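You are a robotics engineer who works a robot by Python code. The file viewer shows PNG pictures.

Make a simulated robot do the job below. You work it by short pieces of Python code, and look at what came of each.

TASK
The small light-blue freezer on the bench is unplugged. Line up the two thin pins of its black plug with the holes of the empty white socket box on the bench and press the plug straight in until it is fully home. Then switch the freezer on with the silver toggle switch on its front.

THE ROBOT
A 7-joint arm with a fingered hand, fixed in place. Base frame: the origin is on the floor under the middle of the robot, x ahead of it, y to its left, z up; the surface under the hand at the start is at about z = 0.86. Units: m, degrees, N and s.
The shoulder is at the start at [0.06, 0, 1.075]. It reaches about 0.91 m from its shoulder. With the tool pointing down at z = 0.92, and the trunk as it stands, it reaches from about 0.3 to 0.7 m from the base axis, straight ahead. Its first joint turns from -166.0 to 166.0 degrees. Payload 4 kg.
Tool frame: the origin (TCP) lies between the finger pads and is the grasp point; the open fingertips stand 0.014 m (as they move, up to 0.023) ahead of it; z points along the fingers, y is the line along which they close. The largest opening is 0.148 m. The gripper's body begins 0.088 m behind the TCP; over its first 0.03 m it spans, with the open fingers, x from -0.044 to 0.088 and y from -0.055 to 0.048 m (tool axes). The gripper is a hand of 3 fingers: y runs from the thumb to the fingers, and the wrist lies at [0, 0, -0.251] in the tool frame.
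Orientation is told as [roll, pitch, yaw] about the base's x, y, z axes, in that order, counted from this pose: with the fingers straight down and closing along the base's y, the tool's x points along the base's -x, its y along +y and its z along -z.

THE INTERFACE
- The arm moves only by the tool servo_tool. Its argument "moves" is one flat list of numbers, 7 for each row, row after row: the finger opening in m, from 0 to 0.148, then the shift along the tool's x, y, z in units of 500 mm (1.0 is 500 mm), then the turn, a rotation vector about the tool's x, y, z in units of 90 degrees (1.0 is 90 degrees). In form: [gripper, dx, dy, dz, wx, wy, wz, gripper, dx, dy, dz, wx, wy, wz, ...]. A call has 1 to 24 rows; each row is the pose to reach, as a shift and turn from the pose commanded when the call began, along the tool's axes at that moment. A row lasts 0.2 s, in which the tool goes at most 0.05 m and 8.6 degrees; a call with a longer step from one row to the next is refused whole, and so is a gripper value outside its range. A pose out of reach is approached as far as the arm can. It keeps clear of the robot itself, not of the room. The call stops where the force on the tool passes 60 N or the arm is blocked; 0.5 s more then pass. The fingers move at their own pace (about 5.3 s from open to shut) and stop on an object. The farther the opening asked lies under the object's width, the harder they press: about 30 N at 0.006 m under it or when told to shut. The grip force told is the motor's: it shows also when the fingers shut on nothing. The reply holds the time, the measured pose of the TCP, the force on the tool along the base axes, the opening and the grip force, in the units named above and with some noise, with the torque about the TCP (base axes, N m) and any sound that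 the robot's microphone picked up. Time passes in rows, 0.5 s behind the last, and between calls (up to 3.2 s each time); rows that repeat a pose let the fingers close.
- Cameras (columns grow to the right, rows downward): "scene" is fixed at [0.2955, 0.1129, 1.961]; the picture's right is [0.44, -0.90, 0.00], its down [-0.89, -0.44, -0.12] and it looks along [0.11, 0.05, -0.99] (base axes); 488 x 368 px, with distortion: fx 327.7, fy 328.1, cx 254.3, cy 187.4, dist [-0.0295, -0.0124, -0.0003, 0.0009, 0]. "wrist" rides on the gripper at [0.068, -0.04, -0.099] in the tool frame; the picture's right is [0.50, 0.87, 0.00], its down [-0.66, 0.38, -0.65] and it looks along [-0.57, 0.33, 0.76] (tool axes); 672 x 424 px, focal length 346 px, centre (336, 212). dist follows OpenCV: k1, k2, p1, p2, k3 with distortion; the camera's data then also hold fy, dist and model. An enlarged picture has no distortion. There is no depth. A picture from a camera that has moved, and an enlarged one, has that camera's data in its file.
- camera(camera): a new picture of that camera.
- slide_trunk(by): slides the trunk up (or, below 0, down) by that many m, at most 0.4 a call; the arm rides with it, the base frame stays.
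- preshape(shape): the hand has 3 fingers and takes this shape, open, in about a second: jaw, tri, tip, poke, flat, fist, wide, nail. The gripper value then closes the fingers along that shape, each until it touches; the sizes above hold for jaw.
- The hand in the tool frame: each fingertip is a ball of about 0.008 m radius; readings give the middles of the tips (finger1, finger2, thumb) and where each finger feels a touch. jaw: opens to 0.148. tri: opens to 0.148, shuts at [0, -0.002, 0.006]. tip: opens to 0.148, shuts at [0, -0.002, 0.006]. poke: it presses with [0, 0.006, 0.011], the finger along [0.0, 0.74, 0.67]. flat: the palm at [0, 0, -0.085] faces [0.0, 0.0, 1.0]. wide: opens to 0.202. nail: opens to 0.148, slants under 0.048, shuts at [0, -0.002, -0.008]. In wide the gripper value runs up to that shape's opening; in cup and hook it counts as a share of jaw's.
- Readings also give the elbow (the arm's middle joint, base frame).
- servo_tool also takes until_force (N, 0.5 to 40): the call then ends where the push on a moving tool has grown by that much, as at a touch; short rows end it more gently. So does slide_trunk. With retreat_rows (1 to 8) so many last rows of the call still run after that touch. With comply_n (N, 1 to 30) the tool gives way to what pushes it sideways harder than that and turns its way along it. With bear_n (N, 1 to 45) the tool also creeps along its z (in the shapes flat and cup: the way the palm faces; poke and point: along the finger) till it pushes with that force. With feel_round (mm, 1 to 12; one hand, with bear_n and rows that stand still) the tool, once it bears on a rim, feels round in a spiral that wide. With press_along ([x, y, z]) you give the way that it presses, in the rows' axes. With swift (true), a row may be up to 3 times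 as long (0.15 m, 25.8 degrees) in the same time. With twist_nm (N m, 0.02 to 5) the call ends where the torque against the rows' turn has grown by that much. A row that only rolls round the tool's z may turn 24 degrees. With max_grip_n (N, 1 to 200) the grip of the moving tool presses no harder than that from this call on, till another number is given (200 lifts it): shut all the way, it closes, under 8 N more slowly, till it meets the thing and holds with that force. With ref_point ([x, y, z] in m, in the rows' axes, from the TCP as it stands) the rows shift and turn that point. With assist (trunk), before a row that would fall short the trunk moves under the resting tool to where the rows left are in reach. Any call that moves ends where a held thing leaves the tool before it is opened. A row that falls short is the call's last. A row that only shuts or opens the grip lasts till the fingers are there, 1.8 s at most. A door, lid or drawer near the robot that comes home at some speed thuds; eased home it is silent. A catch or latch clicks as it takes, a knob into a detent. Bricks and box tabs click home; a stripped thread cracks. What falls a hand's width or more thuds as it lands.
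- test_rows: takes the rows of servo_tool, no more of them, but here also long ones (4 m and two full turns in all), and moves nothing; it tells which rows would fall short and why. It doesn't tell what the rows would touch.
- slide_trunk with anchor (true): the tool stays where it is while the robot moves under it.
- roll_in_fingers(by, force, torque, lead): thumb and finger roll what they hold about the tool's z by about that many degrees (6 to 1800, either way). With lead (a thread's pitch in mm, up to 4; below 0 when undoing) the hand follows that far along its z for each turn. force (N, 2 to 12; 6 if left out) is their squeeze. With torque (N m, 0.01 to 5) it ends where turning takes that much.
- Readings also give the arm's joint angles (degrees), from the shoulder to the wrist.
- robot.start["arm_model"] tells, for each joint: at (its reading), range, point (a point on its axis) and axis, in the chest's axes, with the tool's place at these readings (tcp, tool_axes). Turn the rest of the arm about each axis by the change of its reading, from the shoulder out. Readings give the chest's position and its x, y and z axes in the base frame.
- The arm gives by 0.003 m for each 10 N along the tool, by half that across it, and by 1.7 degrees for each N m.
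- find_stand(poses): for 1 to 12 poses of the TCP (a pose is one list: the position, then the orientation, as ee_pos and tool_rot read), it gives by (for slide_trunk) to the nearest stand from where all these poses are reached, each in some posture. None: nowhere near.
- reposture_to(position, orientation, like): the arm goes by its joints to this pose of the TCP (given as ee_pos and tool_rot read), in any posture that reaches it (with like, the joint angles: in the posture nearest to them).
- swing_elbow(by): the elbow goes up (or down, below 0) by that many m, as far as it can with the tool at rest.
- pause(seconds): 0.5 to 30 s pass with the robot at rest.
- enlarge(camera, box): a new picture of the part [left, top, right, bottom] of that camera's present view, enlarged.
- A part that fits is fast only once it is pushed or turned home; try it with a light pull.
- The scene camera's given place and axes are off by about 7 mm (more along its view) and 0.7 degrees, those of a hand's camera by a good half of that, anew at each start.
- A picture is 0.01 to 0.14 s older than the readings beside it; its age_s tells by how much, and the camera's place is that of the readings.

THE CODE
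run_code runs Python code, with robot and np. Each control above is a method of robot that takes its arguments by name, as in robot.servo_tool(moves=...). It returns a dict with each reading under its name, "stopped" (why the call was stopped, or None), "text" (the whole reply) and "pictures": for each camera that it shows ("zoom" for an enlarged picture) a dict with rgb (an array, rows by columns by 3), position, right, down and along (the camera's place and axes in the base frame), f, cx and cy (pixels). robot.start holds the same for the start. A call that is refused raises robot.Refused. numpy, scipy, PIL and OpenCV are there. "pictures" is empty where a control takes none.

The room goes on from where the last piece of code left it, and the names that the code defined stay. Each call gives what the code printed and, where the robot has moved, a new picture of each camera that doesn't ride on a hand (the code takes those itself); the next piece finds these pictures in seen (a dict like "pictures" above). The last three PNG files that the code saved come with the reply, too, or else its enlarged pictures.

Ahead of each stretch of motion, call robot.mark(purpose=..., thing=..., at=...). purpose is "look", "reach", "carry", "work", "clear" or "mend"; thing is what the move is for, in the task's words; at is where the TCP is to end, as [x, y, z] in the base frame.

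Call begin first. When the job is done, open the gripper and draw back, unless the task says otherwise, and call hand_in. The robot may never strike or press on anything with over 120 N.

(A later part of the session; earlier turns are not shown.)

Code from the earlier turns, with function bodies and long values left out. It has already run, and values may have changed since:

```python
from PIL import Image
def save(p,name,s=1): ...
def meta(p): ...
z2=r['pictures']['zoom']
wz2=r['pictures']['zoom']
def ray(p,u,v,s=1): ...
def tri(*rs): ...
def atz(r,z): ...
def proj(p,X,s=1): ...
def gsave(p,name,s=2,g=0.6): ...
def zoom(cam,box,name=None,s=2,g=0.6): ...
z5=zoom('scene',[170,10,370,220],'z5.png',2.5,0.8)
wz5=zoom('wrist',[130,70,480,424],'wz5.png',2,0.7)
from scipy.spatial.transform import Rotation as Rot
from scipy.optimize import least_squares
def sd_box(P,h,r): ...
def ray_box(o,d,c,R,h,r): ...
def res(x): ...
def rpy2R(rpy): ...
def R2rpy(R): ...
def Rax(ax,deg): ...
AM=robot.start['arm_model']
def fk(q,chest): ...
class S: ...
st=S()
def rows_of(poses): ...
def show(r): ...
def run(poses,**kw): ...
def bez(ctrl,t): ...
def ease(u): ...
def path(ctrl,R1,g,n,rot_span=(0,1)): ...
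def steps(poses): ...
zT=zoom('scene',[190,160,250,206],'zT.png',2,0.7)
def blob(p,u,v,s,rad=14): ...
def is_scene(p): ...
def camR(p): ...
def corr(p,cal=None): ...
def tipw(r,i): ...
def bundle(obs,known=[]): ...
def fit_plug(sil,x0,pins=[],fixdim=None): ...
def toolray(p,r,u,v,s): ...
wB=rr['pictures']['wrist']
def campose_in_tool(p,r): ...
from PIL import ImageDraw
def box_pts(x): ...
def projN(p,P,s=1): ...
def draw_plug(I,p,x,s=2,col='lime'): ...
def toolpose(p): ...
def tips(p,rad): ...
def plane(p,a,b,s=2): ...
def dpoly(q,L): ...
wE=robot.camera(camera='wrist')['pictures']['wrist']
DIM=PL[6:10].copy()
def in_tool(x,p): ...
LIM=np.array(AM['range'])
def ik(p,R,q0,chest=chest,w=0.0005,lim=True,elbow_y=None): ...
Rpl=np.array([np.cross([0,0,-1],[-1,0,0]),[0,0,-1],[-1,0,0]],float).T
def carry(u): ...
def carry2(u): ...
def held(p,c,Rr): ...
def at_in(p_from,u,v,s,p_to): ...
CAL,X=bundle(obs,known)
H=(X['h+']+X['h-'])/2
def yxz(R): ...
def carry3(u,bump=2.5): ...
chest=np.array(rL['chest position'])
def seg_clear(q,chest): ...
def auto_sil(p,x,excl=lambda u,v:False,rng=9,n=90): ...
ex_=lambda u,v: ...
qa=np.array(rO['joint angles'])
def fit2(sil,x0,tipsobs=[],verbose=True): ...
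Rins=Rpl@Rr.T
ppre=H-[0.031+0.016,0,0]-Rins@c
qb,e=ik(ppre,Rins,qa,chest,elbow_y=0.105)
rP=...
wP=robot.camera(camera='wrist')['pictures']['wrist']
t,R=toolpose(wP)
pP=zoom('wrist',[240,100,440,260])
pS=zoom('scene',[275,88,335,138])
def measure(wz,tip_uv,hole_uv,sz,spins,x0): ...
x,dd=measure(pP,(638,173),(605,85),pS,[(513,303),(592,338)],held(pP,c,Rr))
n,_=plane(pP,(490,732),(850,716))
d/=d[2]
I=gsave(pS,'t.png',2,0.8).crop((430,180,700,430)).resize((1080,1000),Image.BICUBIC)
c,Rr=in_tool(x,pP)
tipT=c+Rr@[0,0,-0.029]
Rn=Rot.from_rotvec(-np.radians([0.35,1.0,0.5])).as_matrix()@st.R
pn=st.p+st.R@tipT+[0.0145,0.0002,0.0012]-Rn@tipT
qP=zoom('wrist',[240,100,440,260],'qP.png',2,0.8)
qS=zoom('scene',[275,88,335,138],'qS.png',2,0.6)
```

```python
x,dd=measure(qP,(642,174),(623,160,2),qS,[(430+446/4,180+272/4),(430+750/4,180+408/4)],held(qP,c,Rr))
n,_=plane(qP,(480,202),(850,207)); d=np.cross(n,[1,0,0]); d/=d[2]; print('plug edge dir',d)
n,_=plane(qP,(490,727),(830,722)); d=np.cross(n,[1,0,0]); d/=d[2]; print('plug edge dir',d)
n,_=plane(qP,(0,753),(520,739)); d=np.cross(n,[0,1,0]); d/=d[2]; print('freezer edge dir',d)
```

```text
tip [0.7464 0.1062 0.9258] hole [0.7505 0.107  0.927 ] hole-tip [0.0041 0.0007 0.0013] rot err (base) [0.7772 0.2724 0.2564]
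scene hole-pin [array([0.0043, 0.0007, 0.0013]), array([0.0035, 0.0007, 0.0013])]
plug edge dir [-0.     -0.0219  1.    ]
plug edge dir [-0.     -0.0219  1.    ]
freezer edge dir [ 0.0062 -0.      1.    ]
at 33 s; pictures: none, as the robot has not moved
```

```python
c,Rr=in_tool(x,qP); tipT=c+Rr@[0,0,-0.029]
Rn=Rot.from_rotvec(-np.radians([1.0,0.3,0.0])).as_matrix()@st.R
pn=st.p+st.R@tipT+[0,0.0005,0.0012]-Rn@tipT
P=[(0.0,pn+[dx,0,0],Rn) for dx in (0.0003,0.001,0.0025,0.004,0.006,0.008,0.010,0.012,0.014,0.016,0.018,0.020,0.022,0.024)]
robot.mark(purpose='work',thing='black plug',at=[float(a) for a in pn+[0.021,0,0]])
rR=run(P,until_force=18)
rP_=zoom('wrist',[240,100,440,260],'rP.png',2,0.7)
rS=zoom('scene',[275,88,335,138],'rS.png',2,0.6)
print(pn,toolpose(rP_)[0])
```

```text
time_s: 36.0
ee_pos: [0.7297, 0.118, 0.9276]
tool_rot: [-85.0, -26.9, 85.9]
force: [-16.2, 2.6, -3.4]
moment: [0.15, 0.25, 0.0]
gripper_width: 0.0396
gripper_force: 26.7
shape: jaw
fingertips: [[0.0248, 0.0164, 0.0045], [-0.0174, 0.009, 0.0044], [-0.0005, -0.0264, 0.0046]]
touch: [[0.0229, 0.0125, 0.0041], [-0.0125, 0.0077, 0.004], [0.0019, -0.0222, 0.0051]]
joint angles: [-24.1, 55.2, -9.3, 105.7, 22.0, -64.6, -153.1]
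elbow: [0.3309, 0.1164, 1.2399]
joints allow a turn about the tool's z of: [360.0, -130.0]
trunk travel left (down, up): [-0.511, 0.079]
chest position: [-0.002, 0.0011, 1.0751]
chest axes: [[1.0, 0.0001, 0.0012], [-0.0001, 1.0, -0.0004], [-0.0012, 0.0004, 1.0]]
[0.7125 0.1162 0.9294] [0.7295 0.1167 0.9288]
at 36 s; pictures: scene, rP.png, rS.png
```

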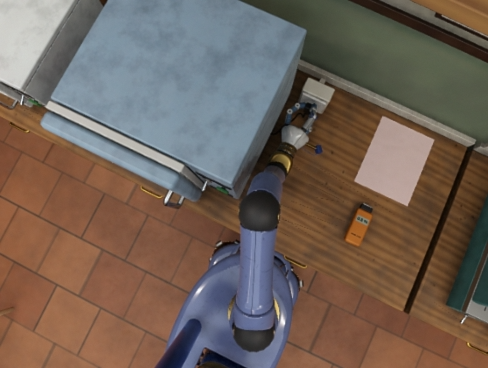

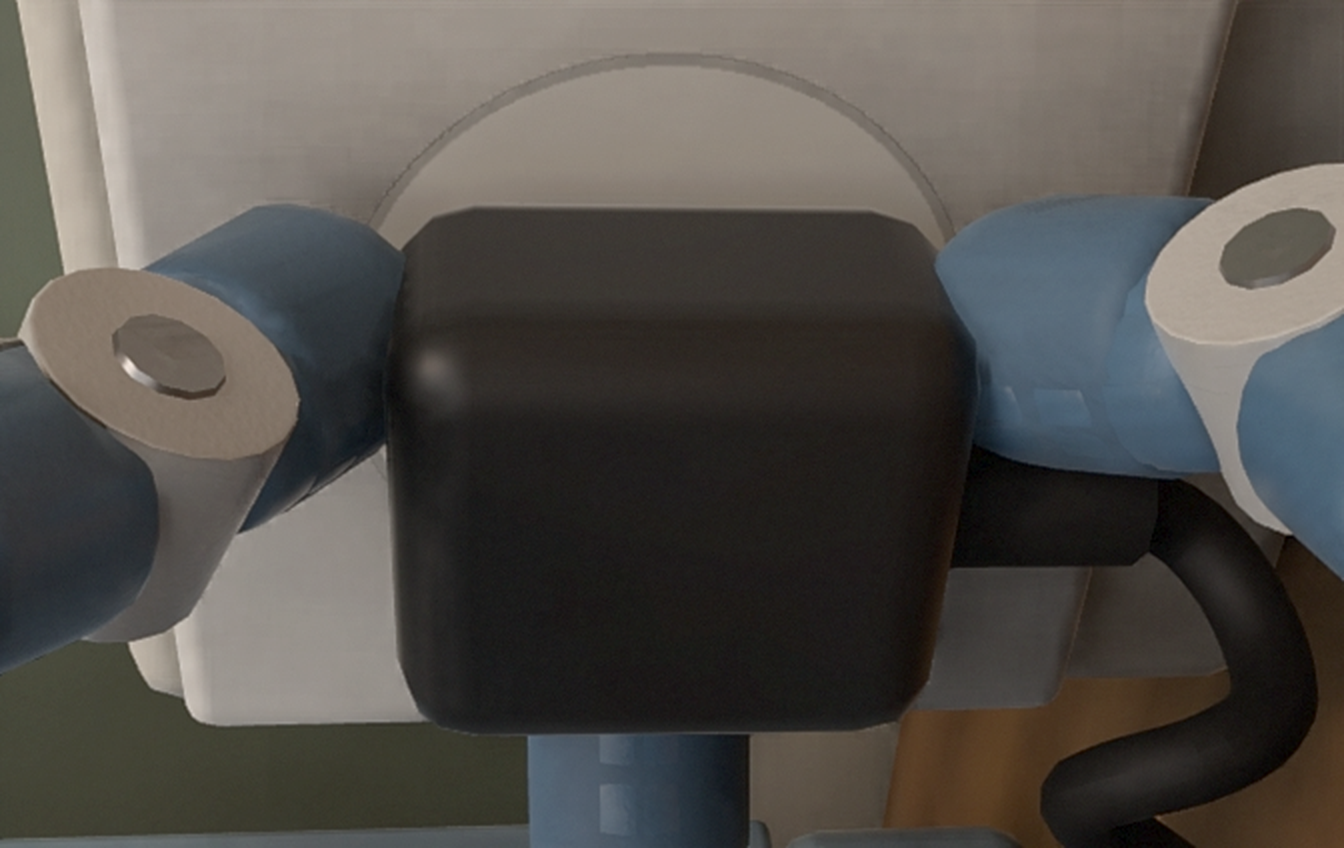

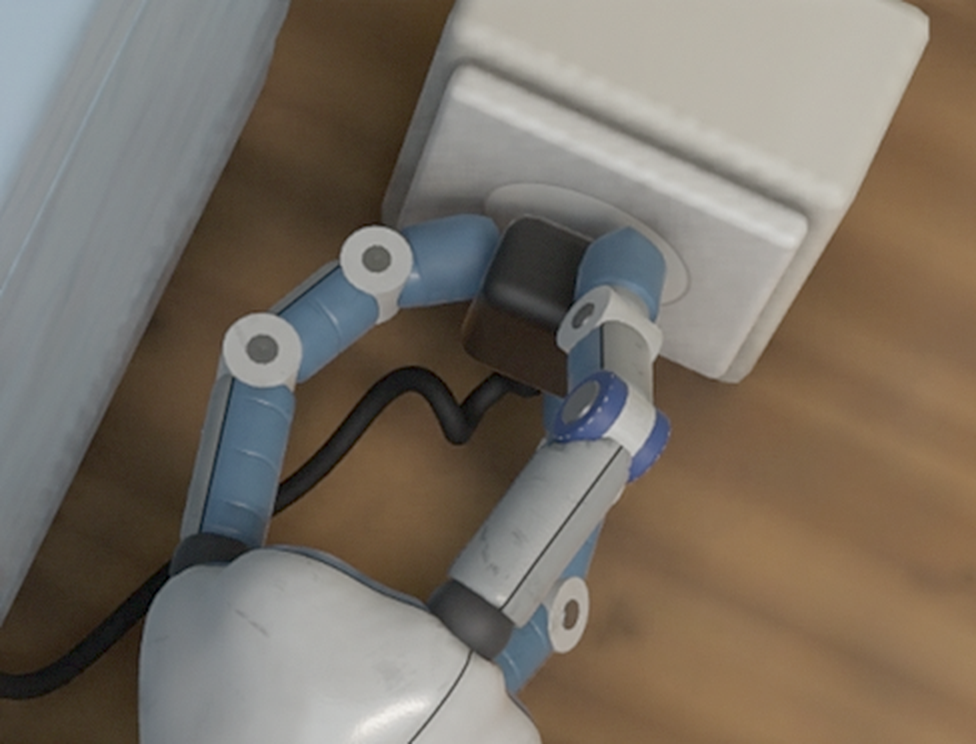

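```python
p0=st.p.copy()
P=[(0.0,p0+[dx,0,-0.0003],Rn) for dx in (0.002,0.004,0.0055,0.007,0.0085,0.010,0.011)]
robot.mark(purpose='work',thing='black plug',at=[float(a) for a in pn+[0.021,0,0]])
rS_=run(P,until_force=20)
sP=zoom('wrist',[240,100,440,260],'sP.png',2,0.7)
sS=zoom('scene',[275,88,335,138],'sS.png',2,0.6)
print(st.p,toolpose(sP)[0])
```

```text
time_s: 37.5
ee_pos: [0.7355, 0.1173, 0.9289]
tool_rot: [-85.4, -26.6, 86.0]
force: [-30.0, 2.9, -0.6]
moment: [0.01, 0.01, -0.08]
gripper_width: 0.0402
gripper_force: 26.4
shape: jaw
fingertips: [[0.0248, 0.0172, 0.0043], [-0.0183, 0.0083, 0.0041], [0.0, -0.0263, 0.0037]]
touch: [[0.0215, 0.0135, 0.0038], [-0.0138, 0.0067, 0.0039], [0.0006, -0.0225, 0.007]]
joint angles: [-24.1, 56.1, -9.6, 104.0, 22.1, -63.9, -153.4]
elbow: [0.3389, 0.1178, 1.2334]
joints allow a turn about the tool's z of: [360.0, -130.0]
trunk travel left (down, up): [-0.511, 0.079]
chest position: [-0.0025, 0.0013, 1.0755]
chest axes: [[1.0, 0.0003, 0.0026], [-0.0003, 1.0, -0.0004], [-0.0026, 0.0004, 1.0]]
heard: snap
[0.7475 0.1162 0.9291] [0.7353 0.1157 0.929 ]
at 38 s; pictures: scene, sP.png, sS.png
```

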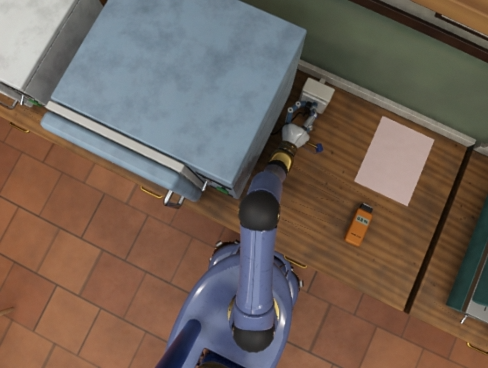

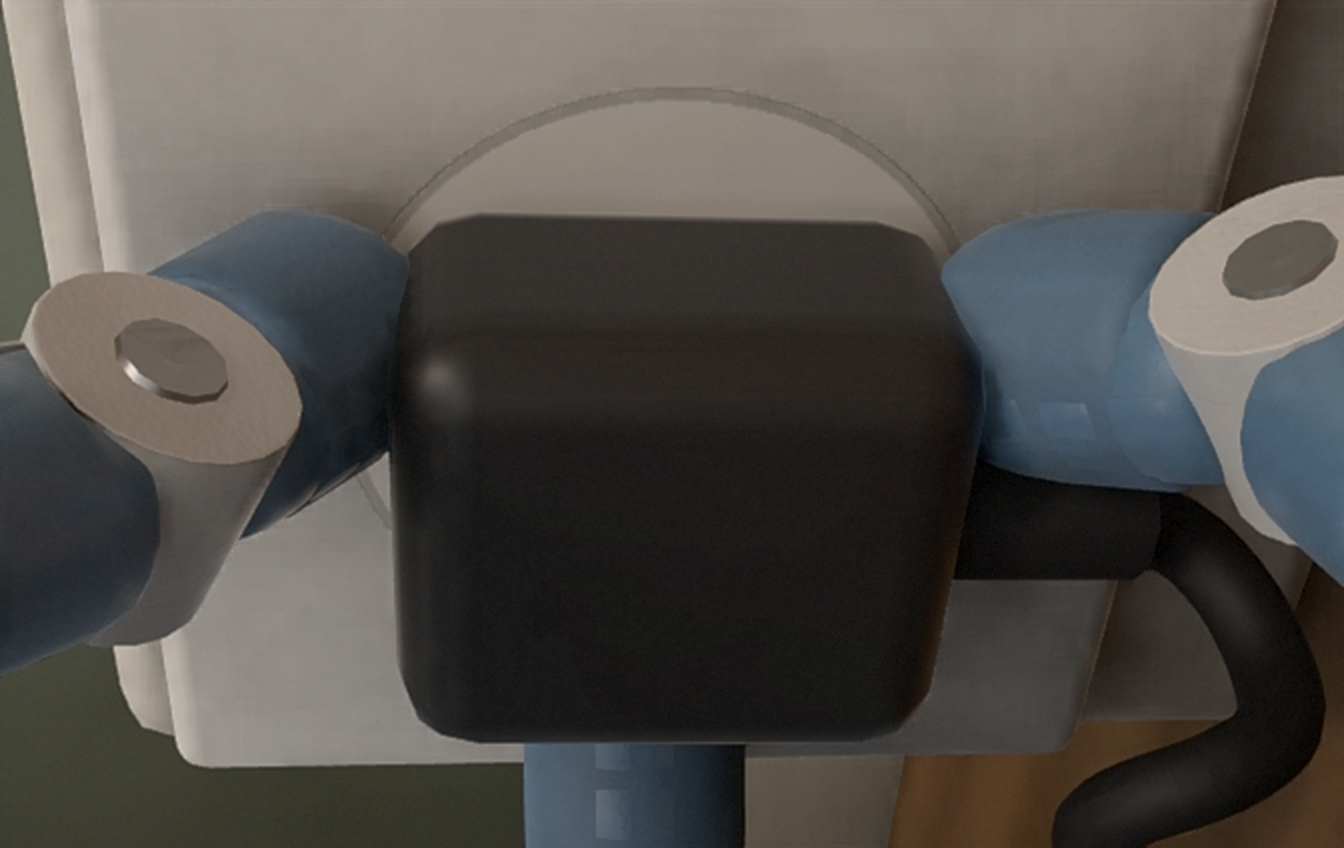

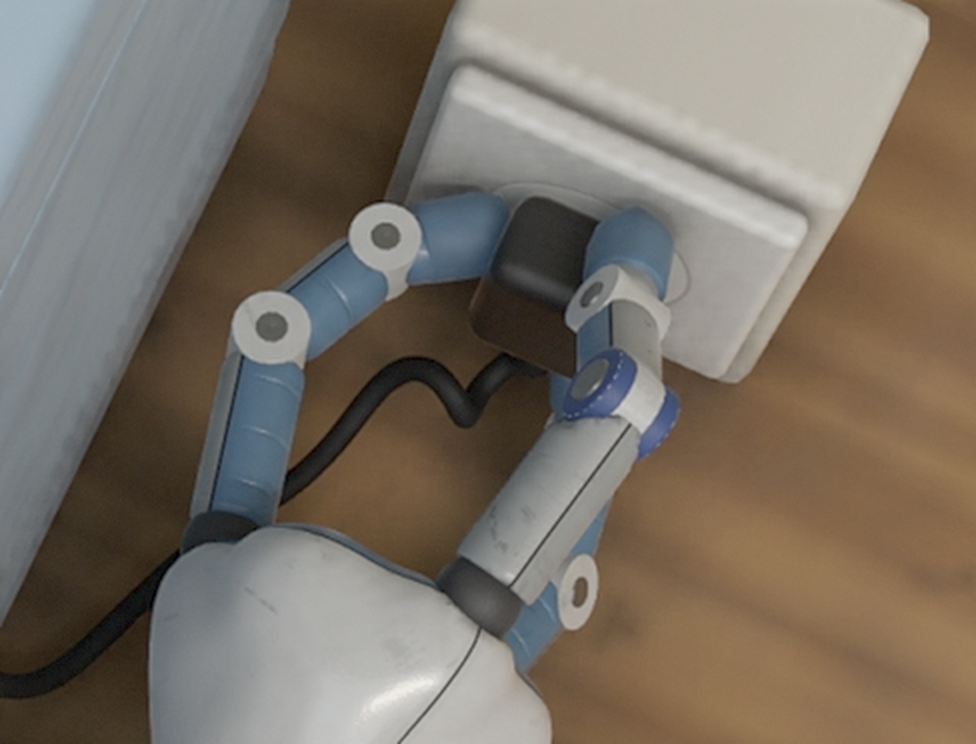

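```python
def fit_pos(wz,x0,excl=ex_,rng=9):
    x=np.r_[x0[:3],Rot.from_matrix(Rpl).as_rotvec(),DIM]
    for it in range(3):
        so=auto_sil(wz,x,excl,rng=rng); rays=[ray(corr(wz),*a,2) for a in so]
        s=least_squares(lambda v:1000*np.array([ray_box(o,d,v,Rpl,DIM[:3],DIM[3]) for o,d in rays]),x[:3],x_scale=0.001,loss='soft_l1',f_scale=0.2); x[:3]=s.x
    return x,np.sqrt((s.fun**2).mean())
xs,e=fit_pos(sP,held(sP,c,Rr)); print('plug centre',xs[:3],'face x',xs[0]+DIM[2],'plate',H,e)
p0=st.p.copy()
P=[(0.0,np.r_[xx,p0[1],p0[2]],Rn) for xx in (0.743,0.738,0.735,0.7332,0.7332,0.7332)]
robot.mark(purpose='work',thing='black plug',at=[0.734,float(p0[1]),float(p0[2])])
rT=run(P)
tP=zoom('wrist',[240,100,440,260],'tP.png',2,0.7)
tS=zoom('scene',[275,88,335,138],'tS.png',2,0.6)
print(toolpose(tP)[0])
xt,e=fit_pos(tP,held(tP,c,Rr)); print('plug centre',xt[:3],'face x',xt[0]+DIM[2],e)
```

```text
plug centre [0.7386 0.1148 0.9276] face x 0.7506683563356524 plate [0.7505 0.1145 0.9266] 0.21157369483057153
time_s: 38.8
ee_pos: [0.7346, 0.1181, 0.9287]
tool_rot: [-85.4, -26.6, 86.1]
force: [1.4, 1.1, -2.1]
mean force: [0.81, 3.34, -1.63]
moment: [0.0, 0.17, 0.03]
gripper_width: 0.0396
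gripper_force: 26.7
shape: jaw
fingertips: [[0.0237, 0.0163, 0.0051], [-0.0183, 0.0083, 0.0041], [-0.0009, -0.0266, 0.0047]]
touch: [[0.0214, 0.0133, 0.0042], [-0.014, 0.0072, 0.0047], [0.0015, -0.0221, 0.0055]]
joint angles: [-24.4, 55.6, -9.8, 105.0, 21.9, -64.5, -153.0]
elbow: [0.3335, 0.1175, 1.2374]
joints allow a turn about the tool's z of: [360.0, -130.0]
trunk travel left (down, up): [-0.511, 0.079]
chest position: [-0.0002, -0.0009, 1.0753]
chest axes: [[1.0, -0.0002, -0.0004], [0.0002, 1.0, -0.0004], [0.0004, 0.0004, 1.0]]
[0.7341 0.1163 0.9278]
plug centre [0.7385 0.1154 0.9267] face x 0.7505085238486797 0.3524594157637715
at 39 s; pictures: scene, tP.png, tS.png
```

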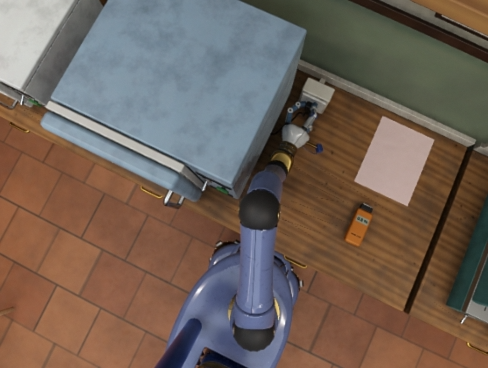

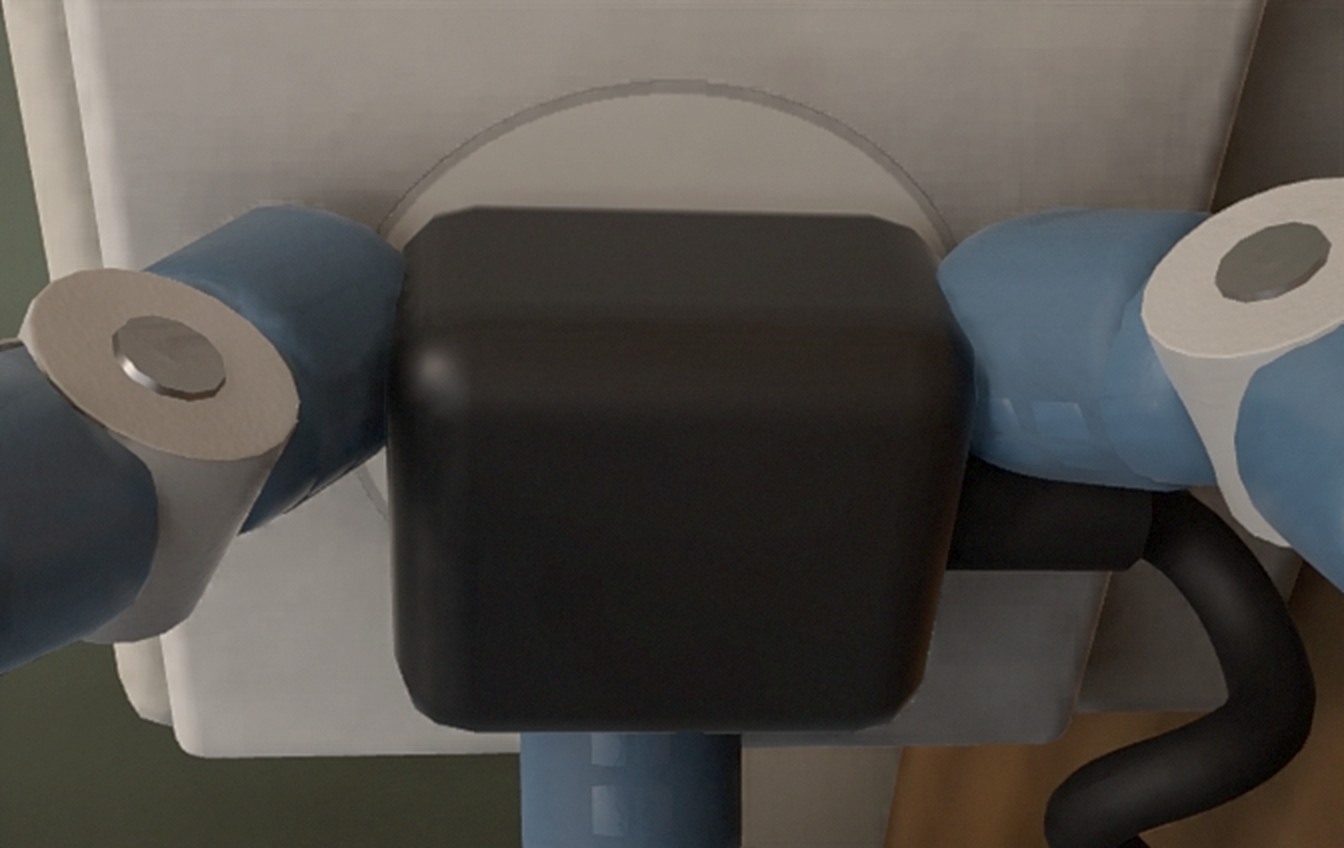

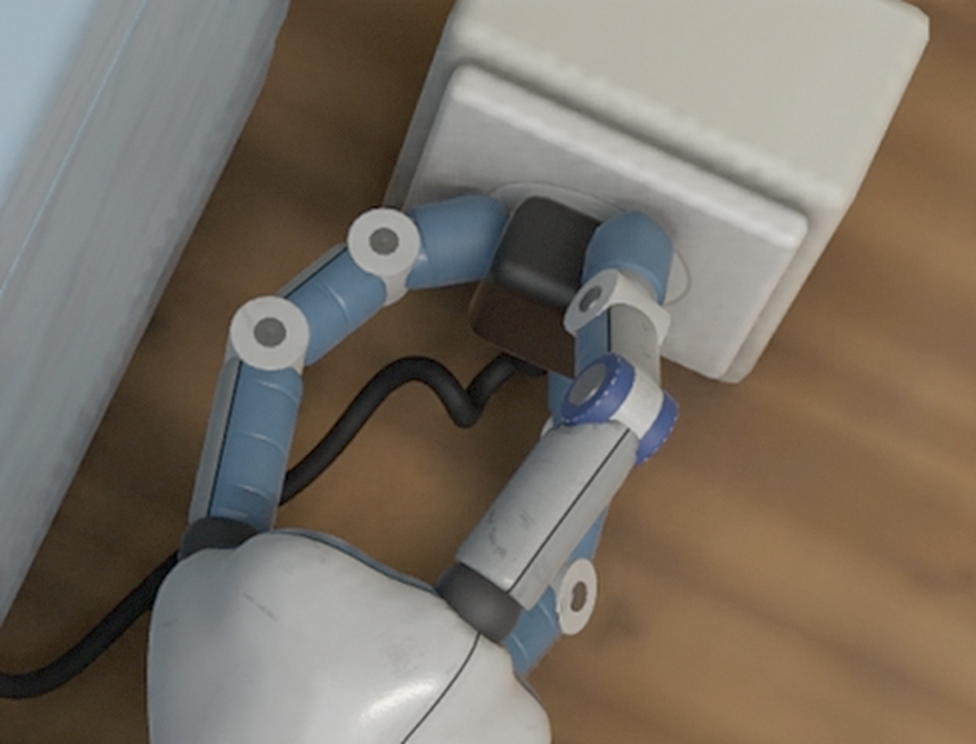

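```python
T=lambda *a: tri(*[ray(corr(p),u,v,s) for p,u,v,s in a])
tg_tip,e=T((wz2,679,232,1.5),(zT,224,478,2)); print('toggle bulb',tg_tip,e)
tg_end,e=T((wz2,692,205,1.5),(zT,216,502,2)); print('toggle end',tg_end,e)
tg_base,e=T((wz2,597,384,1.5),(zT,276,343,2)); print('toggle base',tg_base,e)
print('bulb radius',36/1.5/wz2['f']*np.linalg.norm(tg_tip-wz2['position']))
print('green -y top',T((wz2,236,228,1.5),(zT,606,546,2)),'green +y top',T((wz2,437,312,1.5),(zT,431,461,2)))
print('door bottom corner',T((wz5,988,75,2),(z5,296,842,2.5)))
print('gasket bottom',T((wz5,926,130,2),(zT,192,490,2)))
print('handle low root',T((wz5,1082,158,2),(z2,133,234,1)),'handle low bend',T((wz5,1135,103,2),(z2,115,274,1)))
print('handle high root',T((wz5,1218,388,2),(z2,87,210,1)))
for z in(1.1,1.15): print('handle high bend',atz(ray(corr(z2),66,255),z))
for z in(1.22,1.24): print('door top corner',atz(ray(corr(z2),122,190),z),'gasket top',atz(ray(corr(z2),140,103),z),atz(ray(corr(z2),128,133),z))
# finger joints (thumb plane) for several openings
def tl(p,u,v,xx):
    t,R=toolpose(p); o,d=ray(corr(p),u,v,2); o=R.T@(o-t); d=R.T@d; return o+d*(xx-o[0])/d[0]
print(tl(wB,200,390,.011),tl(wB,419,304,.008)); print(tl(wE,334,402,.011),tl(wE,537,353,.008))
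```

```text
toggle bulb [0.3345 0.2848 1.0729] [0.0002, 0.0002]
toggle end [0.3304 0.2845 1.0711] [0.0001, 0.0001]
toggle base [0.3583 0.285  1.0844] [0.0004, 0.0004]
bulb radius 0.005520877845773892
green -y top (array([0.3508, 0.2172, 1.0955]), [0.0008, 0.0008]) green +y top (array([0.3512, 0.2504, 1.0938]), [0.0005, 0.0005])
door bottom corner (array([0.3013, 0.321 , 0.8956]), [0.0047, 0.0047])
gasket bottom (array([0.3404, 0.3236, 0.8825]), [0.003, 0.003])
handle low root (array([0.2914, 0.3545, 0.9649]), [0.0001, 0.0001]) handle low bend (array([0.2589, 0.3516, 0.9703]), [0.0002, 0.0002])
handle high root (array([0.2929, 0.3524, 1.1156]), [0.0002, 0.0002])
handle high bend [0.2607 0.3556 1.1   ]
handle high bend [0.2625 0.3417 1.15  ]
door top corner [0.3119 0.3104 1.22  ] gasket top [0.3613 0.3239 1.22  ] [0.3428 0.3222 1.22  ]
door top corner [0.3114 0.3051 1.24  ] gasket top [0.3595 0.3183 1.24  ] [0.3414 0.3166 1.24  ]
[ 0.011  -0.0612 -0.0478] [ 0.008  -0.047  -0.0157]
[ 0.011  -0.0499 -0.0429] [ 0.008  -0.0289 -0.0153]
at 39 s; pictures: none, as the robot has not moved
```

```python
import time
AX=np.array(AM['axis']); AX/=np.linalg.norm(AX,axis=1)[:,None]; PT=np.array(AM['point']); AT=np.array(AM['at']); TA=np.array(AM['tool_axes']).T; TC=np.array(AM['tcp'])
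KS=[np.array([[0,-a[2],a[1]],[a[2],0,-a[0]],[-a[1],a[0],0]]) for a in AX]; KK=[k@k for k in KS]; I3=np.eye(3)
def fkJ(q,ch):
    R=I3;t=ch.copy();P=np.zeros((7,3));A=np.zeros((7,3)); d=np.radians(q-AT)
    for i in range(7):
        P[i]=R@PT[i]+t;A[i]=R@AX[i]; R=R@(I3+np.sin(d[i])*KS[i]+(1-np.cos(d[i]))*KK[i]); t=P[i]-R@PT[i]
    p=R@TC+t; return p,R@TA,P,np.r_[np.cross(A,p-P).T,A.T]
def step_ik(q,p,R,ch):
    for it in range(3):
        t,Rq,P,J=fkJ(q,ch); M=R@Rq.T; e=np.r_[p-t,0.5*np.array([M[2,1]-M[1,2],M[0,2]-M[2,0],M[1,0]-M[0,1]])]
        q=q+np.degrees(J.T@np.linalg.solve(J@J.T+1e-5*np.eye(6),e))
    return q,P
BOX=np.array([[0.361,0.78,0.199,0.7,0.86,1.25],[0.29,0.361,0.305,0.7,0.88,1.25],[0.252,0.29,0.343,0.362,0.955,1.125],[0.346,0.361,0.214,0.253,1.07,1.098],[0.24,0.9,-1,1,0,0.86]])
def hand_sph(g):
    r=g/2+0.008; rd=np.interp(r,[0.017,0.04,0.058,0.082],[0.029,0.047,0.0575,0.075]); out=[]
    for a in np.radians([30,150,270]):
        for rr,z,ra in((0.035,-0.088,.011),(0.049,-0.068,.011),(0.062,-0.048,.013),((0.062+rd)/2,-0.032,.009),(rd,-0.016,.010),(r,0.006,.008)): out.append([rr*np.cos(a),rr*np.sin(a),z,ra])
    out+=[[sx*0.024,sy*0.028,z,0.024] for sx in(-1,1) for sy in(-1,1) for z in(-0.103,-0.122)]+[[0.07,-0.04,-0.102,0.02],[0,0,-0.17,0.035],[0,0,-0.21,0.038],[0,0,-0.251,0.04]]
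    return np.array(out)
def clear(C,ra):
    d=np.maximum(np.maximum(BOX[None,:,0::2]-C[:,None],C[:,None]-BOX[None,:,1::2]),0); return (np.linalg.norm(d,axis=2)-ra[:,None]).min()
def all_clear(g,p,R,P):
    Hs=hand_sph(g); s=np.linspace(0,1,9)[:,None]
    return clear(Hs[:,:3]@R.T+p,Hs[:,3]),clear(np.r_[P[1]+s*(P[3]-P[1]),P[3]+s*(P[5]-P[3])],np.full(18,0.047))
Rh=np.array([[0,-1,0],[0,0,-1],[1,0,0]],float).T@Rax([0,0,1],30)   # finger2 to the left
def ypr(e): return Rot.from_euler('ZYX',e,degrees=True).as_matrix()@Rh
f2=np.array([np.cos(np.radians(150)),np.sin(np.radians(150)),0]); F2=f2*0.082+[0,0,0.006]; D2=f2*0.31+[0,0,0.95]
print(Rh@f2)
chest=np.array(rT['chest position']); qT=np.array(rT['joint angles'])
pOut=st.p+[-0.035,-0.006,0.004]; qOut,_=step_ik(qT,pOut,st.R,chest); qOut,_=step_ik(qOut,pOut,st.R,chest)
tipgoal=np.array([0.336,0.2848,1.045])
def make(v,n=22):
    Rf=ypr(v[:3]); pf=tipgoal-Rf@F2; w1=Rot.from_matrix(Rf@st.R.T).as_rotvec(); out=[]
    for i in range(1,n+1):
        u=i/n; u=u+0.35*u*u*(1-u)*1.6
        w=w1*u+np.radians(v[9:12])*4*u*(1-u)+np.radians(v[12:15])*6.75*u*u*(1-u)
        out.append((min(0.148,0.07+0.0055*i),bez([pOut,v[3:6]/100,v[6:9]/100,pf],u),Rot.from_rotvec(w).as_matrix()@st.R))
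    return out
def cost(v,verbose=False):
    Pp=make(v); Rf=Pp[-1][2]; Pp=Pp+[(0.148,Pp[-1][1]+[0,0,dz],Rf) for dz in(0.02,0.04)]
    d=Rf@D2; n=np.array([0,0,1.])-d*d[2]*(d[2]<0); n/=np.linalg.norm(n); eff=n@[-0.44,0,0.9]; slant=-np.degrees(np.arcsin(d[2]))
    C=10*max(0,0.68-eff)+0.1*max(0,slant-30); q=qOut.copy(); pp,Rp_=pOut,st.R
    for k,(g,p,R) in enumerate(Pp):
        q2,P=step_ik(q,p,R,chest); ch,ca=all_clear(g,p,R,P); ang=np.degrees(np.arccos(np.clip((np.trace(R@Rp_.T)-1)/2,-1,1))); ds=np.linalg.norm(p-pp)
        C+=ds+0.002*ang+0.001*np.linalg.norm(q2-q)+0.1*max(0,ang-8)+20*max(0,ds-0.042)+30*max(0,(0.024 if 1<k<20 else 0.016)-ch)+30*max(0,0.035-ca)+0.03*np.maximum(0,np.maximum(LIM[:,0]+8-q2,q2-LIM[:,1]+8)).sum()
        if verbose: print(p,q2.round(0),round(ch,3),round(ca,3),P[3],round(ang,1))
        q,pp,Rp_=q2,p,R
    if verbose: print('eff',eff,'slant',slant,'dir',d,'cost',C)
    return C
def cem(v0,T=22):
    rng=np.random.default_rng(1); m=np.array(v0,float); sd=np.r_[[10]*3,[3]*6,[8]*6].astype(float); best=(cost(m),m); t0=time.time()
    while time.time()-t0<T:
        V=m+sd*rng.normal(size=(36,15)); V[0]=best[1]; Cs=np.array([cost(a) for a in V]); i=np.argsort(Cs)[:7]; best=(Cs[i[0]],V[i[0]]); sd=0.7*sd+0.3*np.sqrt(((V[i]-m)**2).mean(0)); m=V[i].mean(0)
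    return best
sols=[cem(v0) for v0 in ([-5,42,55,55,5,100,22,5,103,0,10,0,0,25,0],[55,48,80,55,5,100,25,5,103,0,15,0,0,10,0])]
for C,v in sols: print(C,v.round(1))
```

```text
[0. 1. 0.]
1.8650650166126395 [-16.8  32.   33.2  64.5  -4.7 101.5  17.2   4.4 113.5  10.2  30.5  14.4
 -29.   26.6 -23.7]
2.768909248218616 [ 77.6  48.4  84.7  64.5   5.5  96.6  19.8   3.8 120.5   2.2   2.   10.2
 -29.1  22.9  11.8]
at 39 s; pictures: none, as the robot has not moved
```

```python
for C,v in sols: cost(v,True); print()
```

```text
[0.6881 0.0899 0.9447] [ -22.   45.  -10.  118.   16.  -61. -148.] 0.028 0.06 [0.307  0.0927 1.287 ] 7.6
[0.6724 0.072  0.9572] [ -19.   37.  -10.  122.   11.  -51. -146.] 0.047 0.082 [0.2815 0.0698 1.3214] 7.6
[0.6514 0.057  0.9703] [ -17.   29.  -10.  125.    9.  -38. -145.] 0.058 0.097 [0.249  0.0513 1.3513] 7.7
[0.6255 0.0451 0.9836] [ -17.   22.  -11.  127.    9.  -25. -146.] 0.071 0.106 [0.2128 0.0391 1.3748] 7.8
[0.5955 0.0366 0.997 ] [ -24.   15.  -18.  127.   17.  -11. -154.] 0.086 0.108 [0.1759 0.0374 1.3912] 7.8
[0.5622 0.0314 1.01  ] [ -56.   14.  -53.  127.   29.    4. -162.] 0.09 0.101 [0.1308 0.0684 1.3992] 7.6
[0.5266 0.0298 1.0223] [ -83.   17.  -81.  127.   22.   17. -153.] 0.09 0.093 [0.1079 0.0931 1.3971] 7.3
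[0.49   0.0314 1.0335] [ -97.   20.  -96.  126.   17.   28. -146.] 0.087 0.082 [0.0813 0.1121 1.3939] 6.8
[0.4534 0.0363 1.0433] [-107.   24. -105.  126.   16.   38. -143.] 0.076 0.069 [0.0564 0.1309 1.3873] 6.0
[0.418  0.0441 1.0515] [-113.   29. -111.  126.   16.   47. -140.] 0.064 0.057 [0.0318 0.1497 1.3774] 5.1
[0.3848 0.0546 1.0577] [-119.   33. -115.  127.   17.   54. -138.] 0.053 0.049 [0.0066 0.166  1.3652] 4.0
[0.3549 0.0673 1.0619] [-123.   38. -117.  128.   18.   59. -135.] 0.045 0.049 [-0.0195  0.1791  1.351 ] 3.0
[0.3289 0.082  1.0638] [-128.   43. -119.  129.   19.   63. -132.] 0.037 0.057 [-0.0467  0.1891  1.3346] 2.5
[0.3075 0.0982 1.0636] [-132.   48. -121.  131.   21.   66. -128.] 0.028 0.074 [-0.0744  0.196   1.3158] 2.9
[0.291  0.1154 1.0612] [-136.   53. -121.  132.   24.   67. -124.] 0.026 0.085 [-0.102   0.2005  1.2942] 3.9
[0.2794 0.1332 1.0569] [-139.   58. -121.  134.   27.   67. -119.] 0.027 0.087 [-0.1286  0.2028  1.2693] 5.1
[0.2725 0.1511 1.0509] [-142.   64. -120.  135.   31.   66. -114.] 0.03 0.096 [-0.1533  0.2036  1.2408] 6.3
[0.2701 0.1687 1.0436] [-145.   70. -119.  137.   35.   64. -108.] 0.03 0.11 [-0.175   0.2034  1.2085] 7.2
[0.2714 0.1856 1.0354] [-147.   76. -116.  138.   39.   61. -103.] 0.028 0.126 [-0.1927  0.2026  1.1726] 7.8
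[0.2755 0.2013 1.0267] [-148.   82. -113.  139.   44.   58.  -96.] 0.026 0.133 [-0.2054  0.2011  1.1339] 8.0
[0.2816 0.2153 1.0181] [-150.   89. -110.  139.   48.   56.  -90.] 0.02 0.13 [-0.2126  0.1991  1.0943] 7.8
[0.2885 0.2274 1.0101] [-150.   95. -106.  139.   52.   53.  -83.] 0.01 0.129 [-0.2145  0.1964  1.0561] 7.2
[0.2885 0.2274 1.0301] [-149.   94. -110.  138.   49.   54.  -84.] 0.01 0.133 [-0.2127  0.1997  1.0669] 0.0
[0.2885 0.2274 1.0501] [-149.   92. -113.  137.   47.   55.  -86.] 0.01 0.138 [-0.2105  0.2028  1.0778] 0.0
eff 0.6816341205308359 slant 21.08705357555505 dir [ 0.9322 -0.0106 -0.3598] cost 1.8650650166126395

[0.6883 0.1028 0.939 ] [ -23.   48.  -10.  117.   15.  -66. -148.] 0.02 0.053 [0.3146 0.1006 1.2739] 5.6
[0.6732 0.0957 0.9476] [ -21.   42.  -10.  122.    7.  -60. -145.] 0.033 0.074 [0.2986 0.0813 1.3009] 6.1
[0.6531 0.0891 0.9585] [ -18.   35.  -10.  126.   -3.  -53. -142.] 0.043 0.097 [0.2751 0.0602 1.3295] 6.7
[0.6284 0.0833 0.9715] [ -14.   28.  -10.  129.  -14.  -44. -137.] 0.052 0.119 [0.244  0.0383 1.3568] 7.2
[0.5999 0.0785 0.9861] [  -9.   20.   -7.  132.  -28.  -33. -128.] 0.056 0.139 [0.207  0.0171 1.3798] 7.6
[0.5685 0.075  1.0015] [  -1.   12.   -1.  132.  -52.  -24. -110.] 0.058 0.155 [ 0.1678 -0.0006  1.3964] 7.9
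[0.5351 0.073  1.0172] [  8.   6.   6. 132. -91. -21. -74.] 0.059 0.165 [ 0.1312 -0.0071  1.4064] 7.9
[0.5008 0.0727 1.0325] [   8.    1.    5.  130. -122.  -28.  -45.] 0.058 0.171 [ 0.1017 -0.0039  1.4114] 7.7
[0.4667 0.0741 1.0466] [   7.   -3.    3.  129. -137.  -37.  -30.] 0.056 0.173 [ 0.0792 -0.0013  1.4135] 7.3
[0.434  0.0775 1.0589] [   7.   -6.    4.  127. -146.  -46.  -23.] 0.052 0.172 [0.0621 0.0011 1.414 ] 6.7
[0.4036 0.0828 1.0688] [   7.   -8.    5.  126. -150.  -54.  -18.] 0.045 0.17 [0.049  0.0032 1.4138] 5.9
[0.3764 0.09   1.0759] [   7.  -10.    5.  126. -152.  -60.  -14.] 0.041 0.166 [0.0388 0.005  1.4133] 5.0
[0.3531 0.0992 1.0797] [   7.  -11.    6.  126. -153.  -65.  -10.] 0.048 0.161 [0.0309 0.0062 1.4127] 4.3
[0.3343 0.11   1.0801] [   6.  -12.    7.  127. -152.  -67.   -7.] 0.052 0.155 [0.025  0.0072 1.4122] 3.7
[0.3202 0.1223 1.0772] [   6.  -13.    8.  129. -151.  -68.   -4.] 0.055 0.147 [0.021  0.0078 1.4117] 3.6
[0.3109 0.1359 1.0709] [   5.  -13.    9.  131. -148.  -67.   -2.] 0.057 0.14 [0.0191 0.0081 1.4115] 3.9
[0.3063 0.1503 1.0618] [   5.  -13.    9.  133. -145.  -65.    0.] 0.053 0.133 [0.0195 0.0082 1.4115] 4.4
[0.3057 0.1652 1.0502] [   4.  -12.   10.  136. -140.  -61.    2.] 0.043 0.127 [0.0229 0.008  1.4119] 4.9
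[0.3087 0.1801 1.037 ] [   3.  -11.   11.  139. -135.  -56.    2.] 0.033 0.123 [0.0297 0.0076 1.4126] 5.3
[0.3143 0.1944 1.0228] [   2.   -9.   12.  142. -128.  -51.    2.] 0.024 0.119 [0.0401 0.0071 1.4134] 5.5
[0.3216 0.2078 1.0086] [   1.   -7.   12.  144. -120.  -45.   -1.] 0.016 0.114 [0.054  0.0069 1.4139] 5.4
[0.3295 0.2197 0.9953] [  -0.   -4.   13.  146. -111.  -41.   -6.] 0.006 0.11 [0.0703 0.0073 1.4138] 5.0
[0.3295 0.2197 1.0153] [  -0.   -7.   13.  144. -115.  -43.    1.] 0.006 0.11 [0.0515 0.0072 1.4138] 0.0
[0.3295 0.2197 1.0353] [   0.  -10.   13.  142. -119.  -46.    6.] 0.008 0.11 [0.0348 0.0073 1.413 ] 0.0
eff 0.7366000980149416 slant 30.346772189715022 dir [ 0.1563  0.8479 -0.5052] cost 2.768909248218616
at 39 s; pictures: none, as the robot has not moved
```

```python
DZ=0.09
def make(v,n=20):
    Rf=ypr(v[:3]); d=Rf@D2; dh=np.r_[d[:2]/np.linalg.norm(d[:2]),0]; pf=tipgoal-Rf@F2+[0,0,DZ]-0.035*dh; w1=Rot.from_matrix(Rf@st.R.T).as_rotvec(); out=[]
    for i in range(1,n+1):
        u=i/n; u=u+0.35*u*u*(1-u)*1.6
        w=w1*u+np.radians(v[9:12])*4*u*(1-u)+np.radians(v[12:15])*6.75*u*u*(1-u)
        out.append((min(0.148,0.07+0.0055*i),bez([pOut,v[3:6]/100,v[6:9]/100,pf],u),Rot.from_rotvec(w).as_matrix()@st.R))
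    return out,dh
def cost(v,verbose=False):
    Pp,dh=make(v); Rf=Pp[-1][2]; n0=len(Pp); b=Pp[-1][1]-[0,0,DZ]
    Pp=Pp+[(0.148,b,Rf),(0.148,b+0.035*dh,Rf),(0.148,b+0.035*dh+[0,0,0.04],Rf)]
    d=Rf@D2; n=np.array([0,0,1.])-d*d[2]*(d[2]<0); n/=np.linalg.norm(n); eff=n@[-0.44,0,0.9]; slant=-np.degrees(np.arcsin(d[2]))
    C=10*max(0,0.68-eff)+0.1*max(0,slant-27); q=qOut.copy(); pp,Rp_=pOut,st.R
    for k,(g,p,R) in enumerate(Pp):
        q2,P=step_ik(q,p,R,chest-[0,0,DZ*(k>=n0)]); ch,ca=all_clear(g,p,R,P); ang=np.degrees(np.arccos(np.clip((np.trace(R@Rp_.T)-1)/2,-1,1))); ds=np.linalg.norm(p-pp)*(k<n0)
        C+=ds+0.002*ang+0.002*np.linalg.norm(q2-q)+0.1*max(0,ang-8)+20*max(0,ds-0.042)+30*max(0,(0.026 if 1<k<n0 else 0.011)-ch)+30*max(0,0.035-ca)+0.03*np.maximum(0,np.maximum(LIM[:,0]+7-q2,q2-LIM[:,1]+7)).sum()+5*max(0,-0.03-P[3][0])
        if verbose: print(p,q2.round(0),round(ch,3),round(ca,3),P[3],round(ang,1))
        q,pp,Rp_=q2,p,R
    if verbose: print('eff',eff,'slant',slant,'dir',d,'cost',C)
    return C
C,v=cem([50,43,70,60,4,102,35,5,110,0,25,-20,0,10,-10],40); print(C,v.round(1)); cost(v,True)
```

```text
1.6934497836760731 [ 72.1  46.6  80.   52.3   8.5  98.2  35.3   5.4 110.6  16.3   1.1  16.6
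 -23.8   9.7  14.5]
[0.6712 0.1063 0.9413] [ -23.   47.   -9.  121.   13.  -68. -144.] 0.021 0.057 [0.3109 0.0968 1.2804] 8.0
[0.6433 0.1022 0.9509] [ -19.   40.   -9.  128.    2.  -66. -138.] 0.03 0.085 [0.2935 0.0731 1.309 ] 7.9
[0.6146 0.0982 0.9617] [ -15.   34.   -9.  134.  -11.  -62. -132.] 0.041 0.114 [0.2711 0.0482 1.3354] 7.9
[0.5857 0.0946 0.9736] [ -10.   27.  -10.  137.  -25.  -57. -124.] 0.044 0.144 [0.2435 0.0249 1.3587] 7.8
[0.5569 0.0915 0.9863] [  -5.   21.  -10.  139.  -42.  -52. -114.] 0.046 0.17 [0.2125 0.0062 1.3776] 7.7
[0.5287 0.0892 0.9995] [  -1.   15.   -9.  140.  -60.  -48. -102.] 0.048 0.192 [ 0.1814 -0.0058  1.3914] 7.5
[0.5014 0.088  1.0126] [  2.  10. -10. 139. -77. -48. -87.] 0.049 0.208 [ 0.1537 -0.0111  1.4006] 7.1
[0.4753 0.0881 1.0255] [  4.   6. -11. 138. -93. -49. -74.] 0.049 0.218 [ 0.1305 -0.0123  1.4064] 6.7
[0.4509 0.0897 1.0378] [   4.    3.  -11.  136. -105.  -52.  -63.] 0.047 0.224 [ 0.1113 -0.0118  1.4099] 6.1
[0.4283 0.0929 1.0491] [   4.   -0.  -12.  135. -115.  -56.  -54.] 0.044 0.226 [ 0.0948 -0.0107  1.4121] 5.3
[0.4079 0.0977 1.0591] [   4.   -3.  -11.  134. -121.  -59.  -46.] 0.038 0.225 [ 0.08   -0.0094  1.4133] 4.6
[0.3897 0.1042 1.0676] [   3.   -5.  -10.  134. -126.  -61.  -39.] 0.03 0.221 [ 0.0661 -0.008   1.4139] 4.0
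[0.3739 0.1122 1.0746] [   2.   -7.   -9.  134. -128.  -63.  -32.] 0.026 0.215 [ 0.0525 -0.0067  1.4139] 3.6
[0.3604 0.1216 1.0799] [   2.  -10.   -8.  134. -130.  -63.  -26.] 0.026 0.205 [ 0.0392 -0.0054  1.4134] 3.6
[0.3492 0.1322 1.0835] [   1.  -12.   -6.  136. -131.  -63.  -19.] 0.029 0.196 [ 0.026  -0.0043  1.4123] 3.8
[0.3402 0.1434 1.0857] [   1.  -14.   -4.  137. -130.  -62.  -13.] 0.032 0.186 [ 0.0133 -0.0032  1.4108] 4.2
[0.3332 0.155  1.0865] [   0.  -16.   -2.  138. -129.  -60.   -6.] 0.033 0.176 [ 0.0013 -0.0021  1.409 ] 4.5
[0.3279 0.1665 1.0862] [   0.  -18.    0.  140. -128.  -58.   -0.] 0.032 0.167 [-0.0094 -0.001   1.4069] 4.7
[0.3241 0.1772 1.0853] [  -0.  -20.    2.  141. -127.  -56.    6.] 0.029 0.159 [-0.0185  0.0001  1.4049] 4.6
[0.3215 0.1868 1.0839] [  -1.  -21.    5.  142. -125.  -53.   11.] 0.026 0.153 [-0.0258  0.0011  1.403 ] 4.2
[0.3215 0.1868 0.9939] [  -1.  -21.    5.  142. -125.  -53.   11.] 0.017 0.152 [-0.0258  0.0011  1.313 ] 0.0
[0.3302 0.2207 0.9939] [  -3.  -18.   10.  140. -123.  -49.   14.] 0.01 0.118 [-0.011   0.0016  1.3165] 0.0
[0.3302 0.2207 1.0339] [  -2.  -21.   10.  135. -128.  -54.   22.] 0.009 0.118 [-0.0288  0.0025  1.3122] 0.0
eff 0.7369113340646793 slant 28.715565994736462 dir [ 0.218   0.8487 -0.4805] cost 1.6934497836760731
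at 39 s; pictures: none, as the robot has not moved
```

```python
vT=v.copy(); p0=st.p.copy()
robot.mark(purpose='clear',thing='black plug',at=[float(a) for a in pOut])
rU=run([(0.057,p0,Rn),(0.057,p0+[-0.006,0,0],Rn),(0.057,p0+[-0.019,-0.001,0.001],Rn),(0.06,pOut,Rn)],max_grip_n=27)
wU=robot.camera(camera='wrist')['pictures']['wrist']; gsave(wU,'wU.png',2,0.6)
uP=zoom('wrist',[240,60,440,220]); xu,e=fit_pos(uP,xt,lambda u,v:False); print('plug centre',xu[:3],'face x',xu[0]+DIM[2],e)
I=gsave(uP,'uP.png',2,0.7); draw_plug(I,uP,xu); I.save('uP.png')
uS=zoom('scene',[275,88,335,138],'uS.png',2,0.6)
```

```text
time_s: 40.9
ee_pos: [0.6985, 0.1119, 0.9329]
tool_rot: [-85.6, -26.6, 86.1]
force: [0.2, 0.5, 0.3]
moment: [-0.03, -0.01, -0.04]
gripper_width: 0.0613
gripper_force: 0.1
shape: jaw
fingertips: [[0.0331, 0.0186, 0.0064], [-0.0333, 0.0189, 0.0053], [-0.0003, -0.0382, 0.0065]]
joint angles: [-24.9, 52.7, -9.0, 112.9, 22.0, -69.7, -152.1]
elbow: [0.3223, 0.1183, 1.2488]
joints allow a turn about the tool's z of: [360.0, -130.0]
trunk travel left (down, up): [-0.511, 0.079]
chest position: [0.0002, -0.0004, 1.0758]
chest axes: [[1.0, 0.0, -0.0002], [0.0, 1.0, -0.0001], [0.0002, 0.0001, 1.0]]
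plug centre [0.7382 0.1169 0.9277] face x 0.750251827996677 0.13428309821262413
at 41 s; pictures: scene, wU.png, uP.png, uS.png
```

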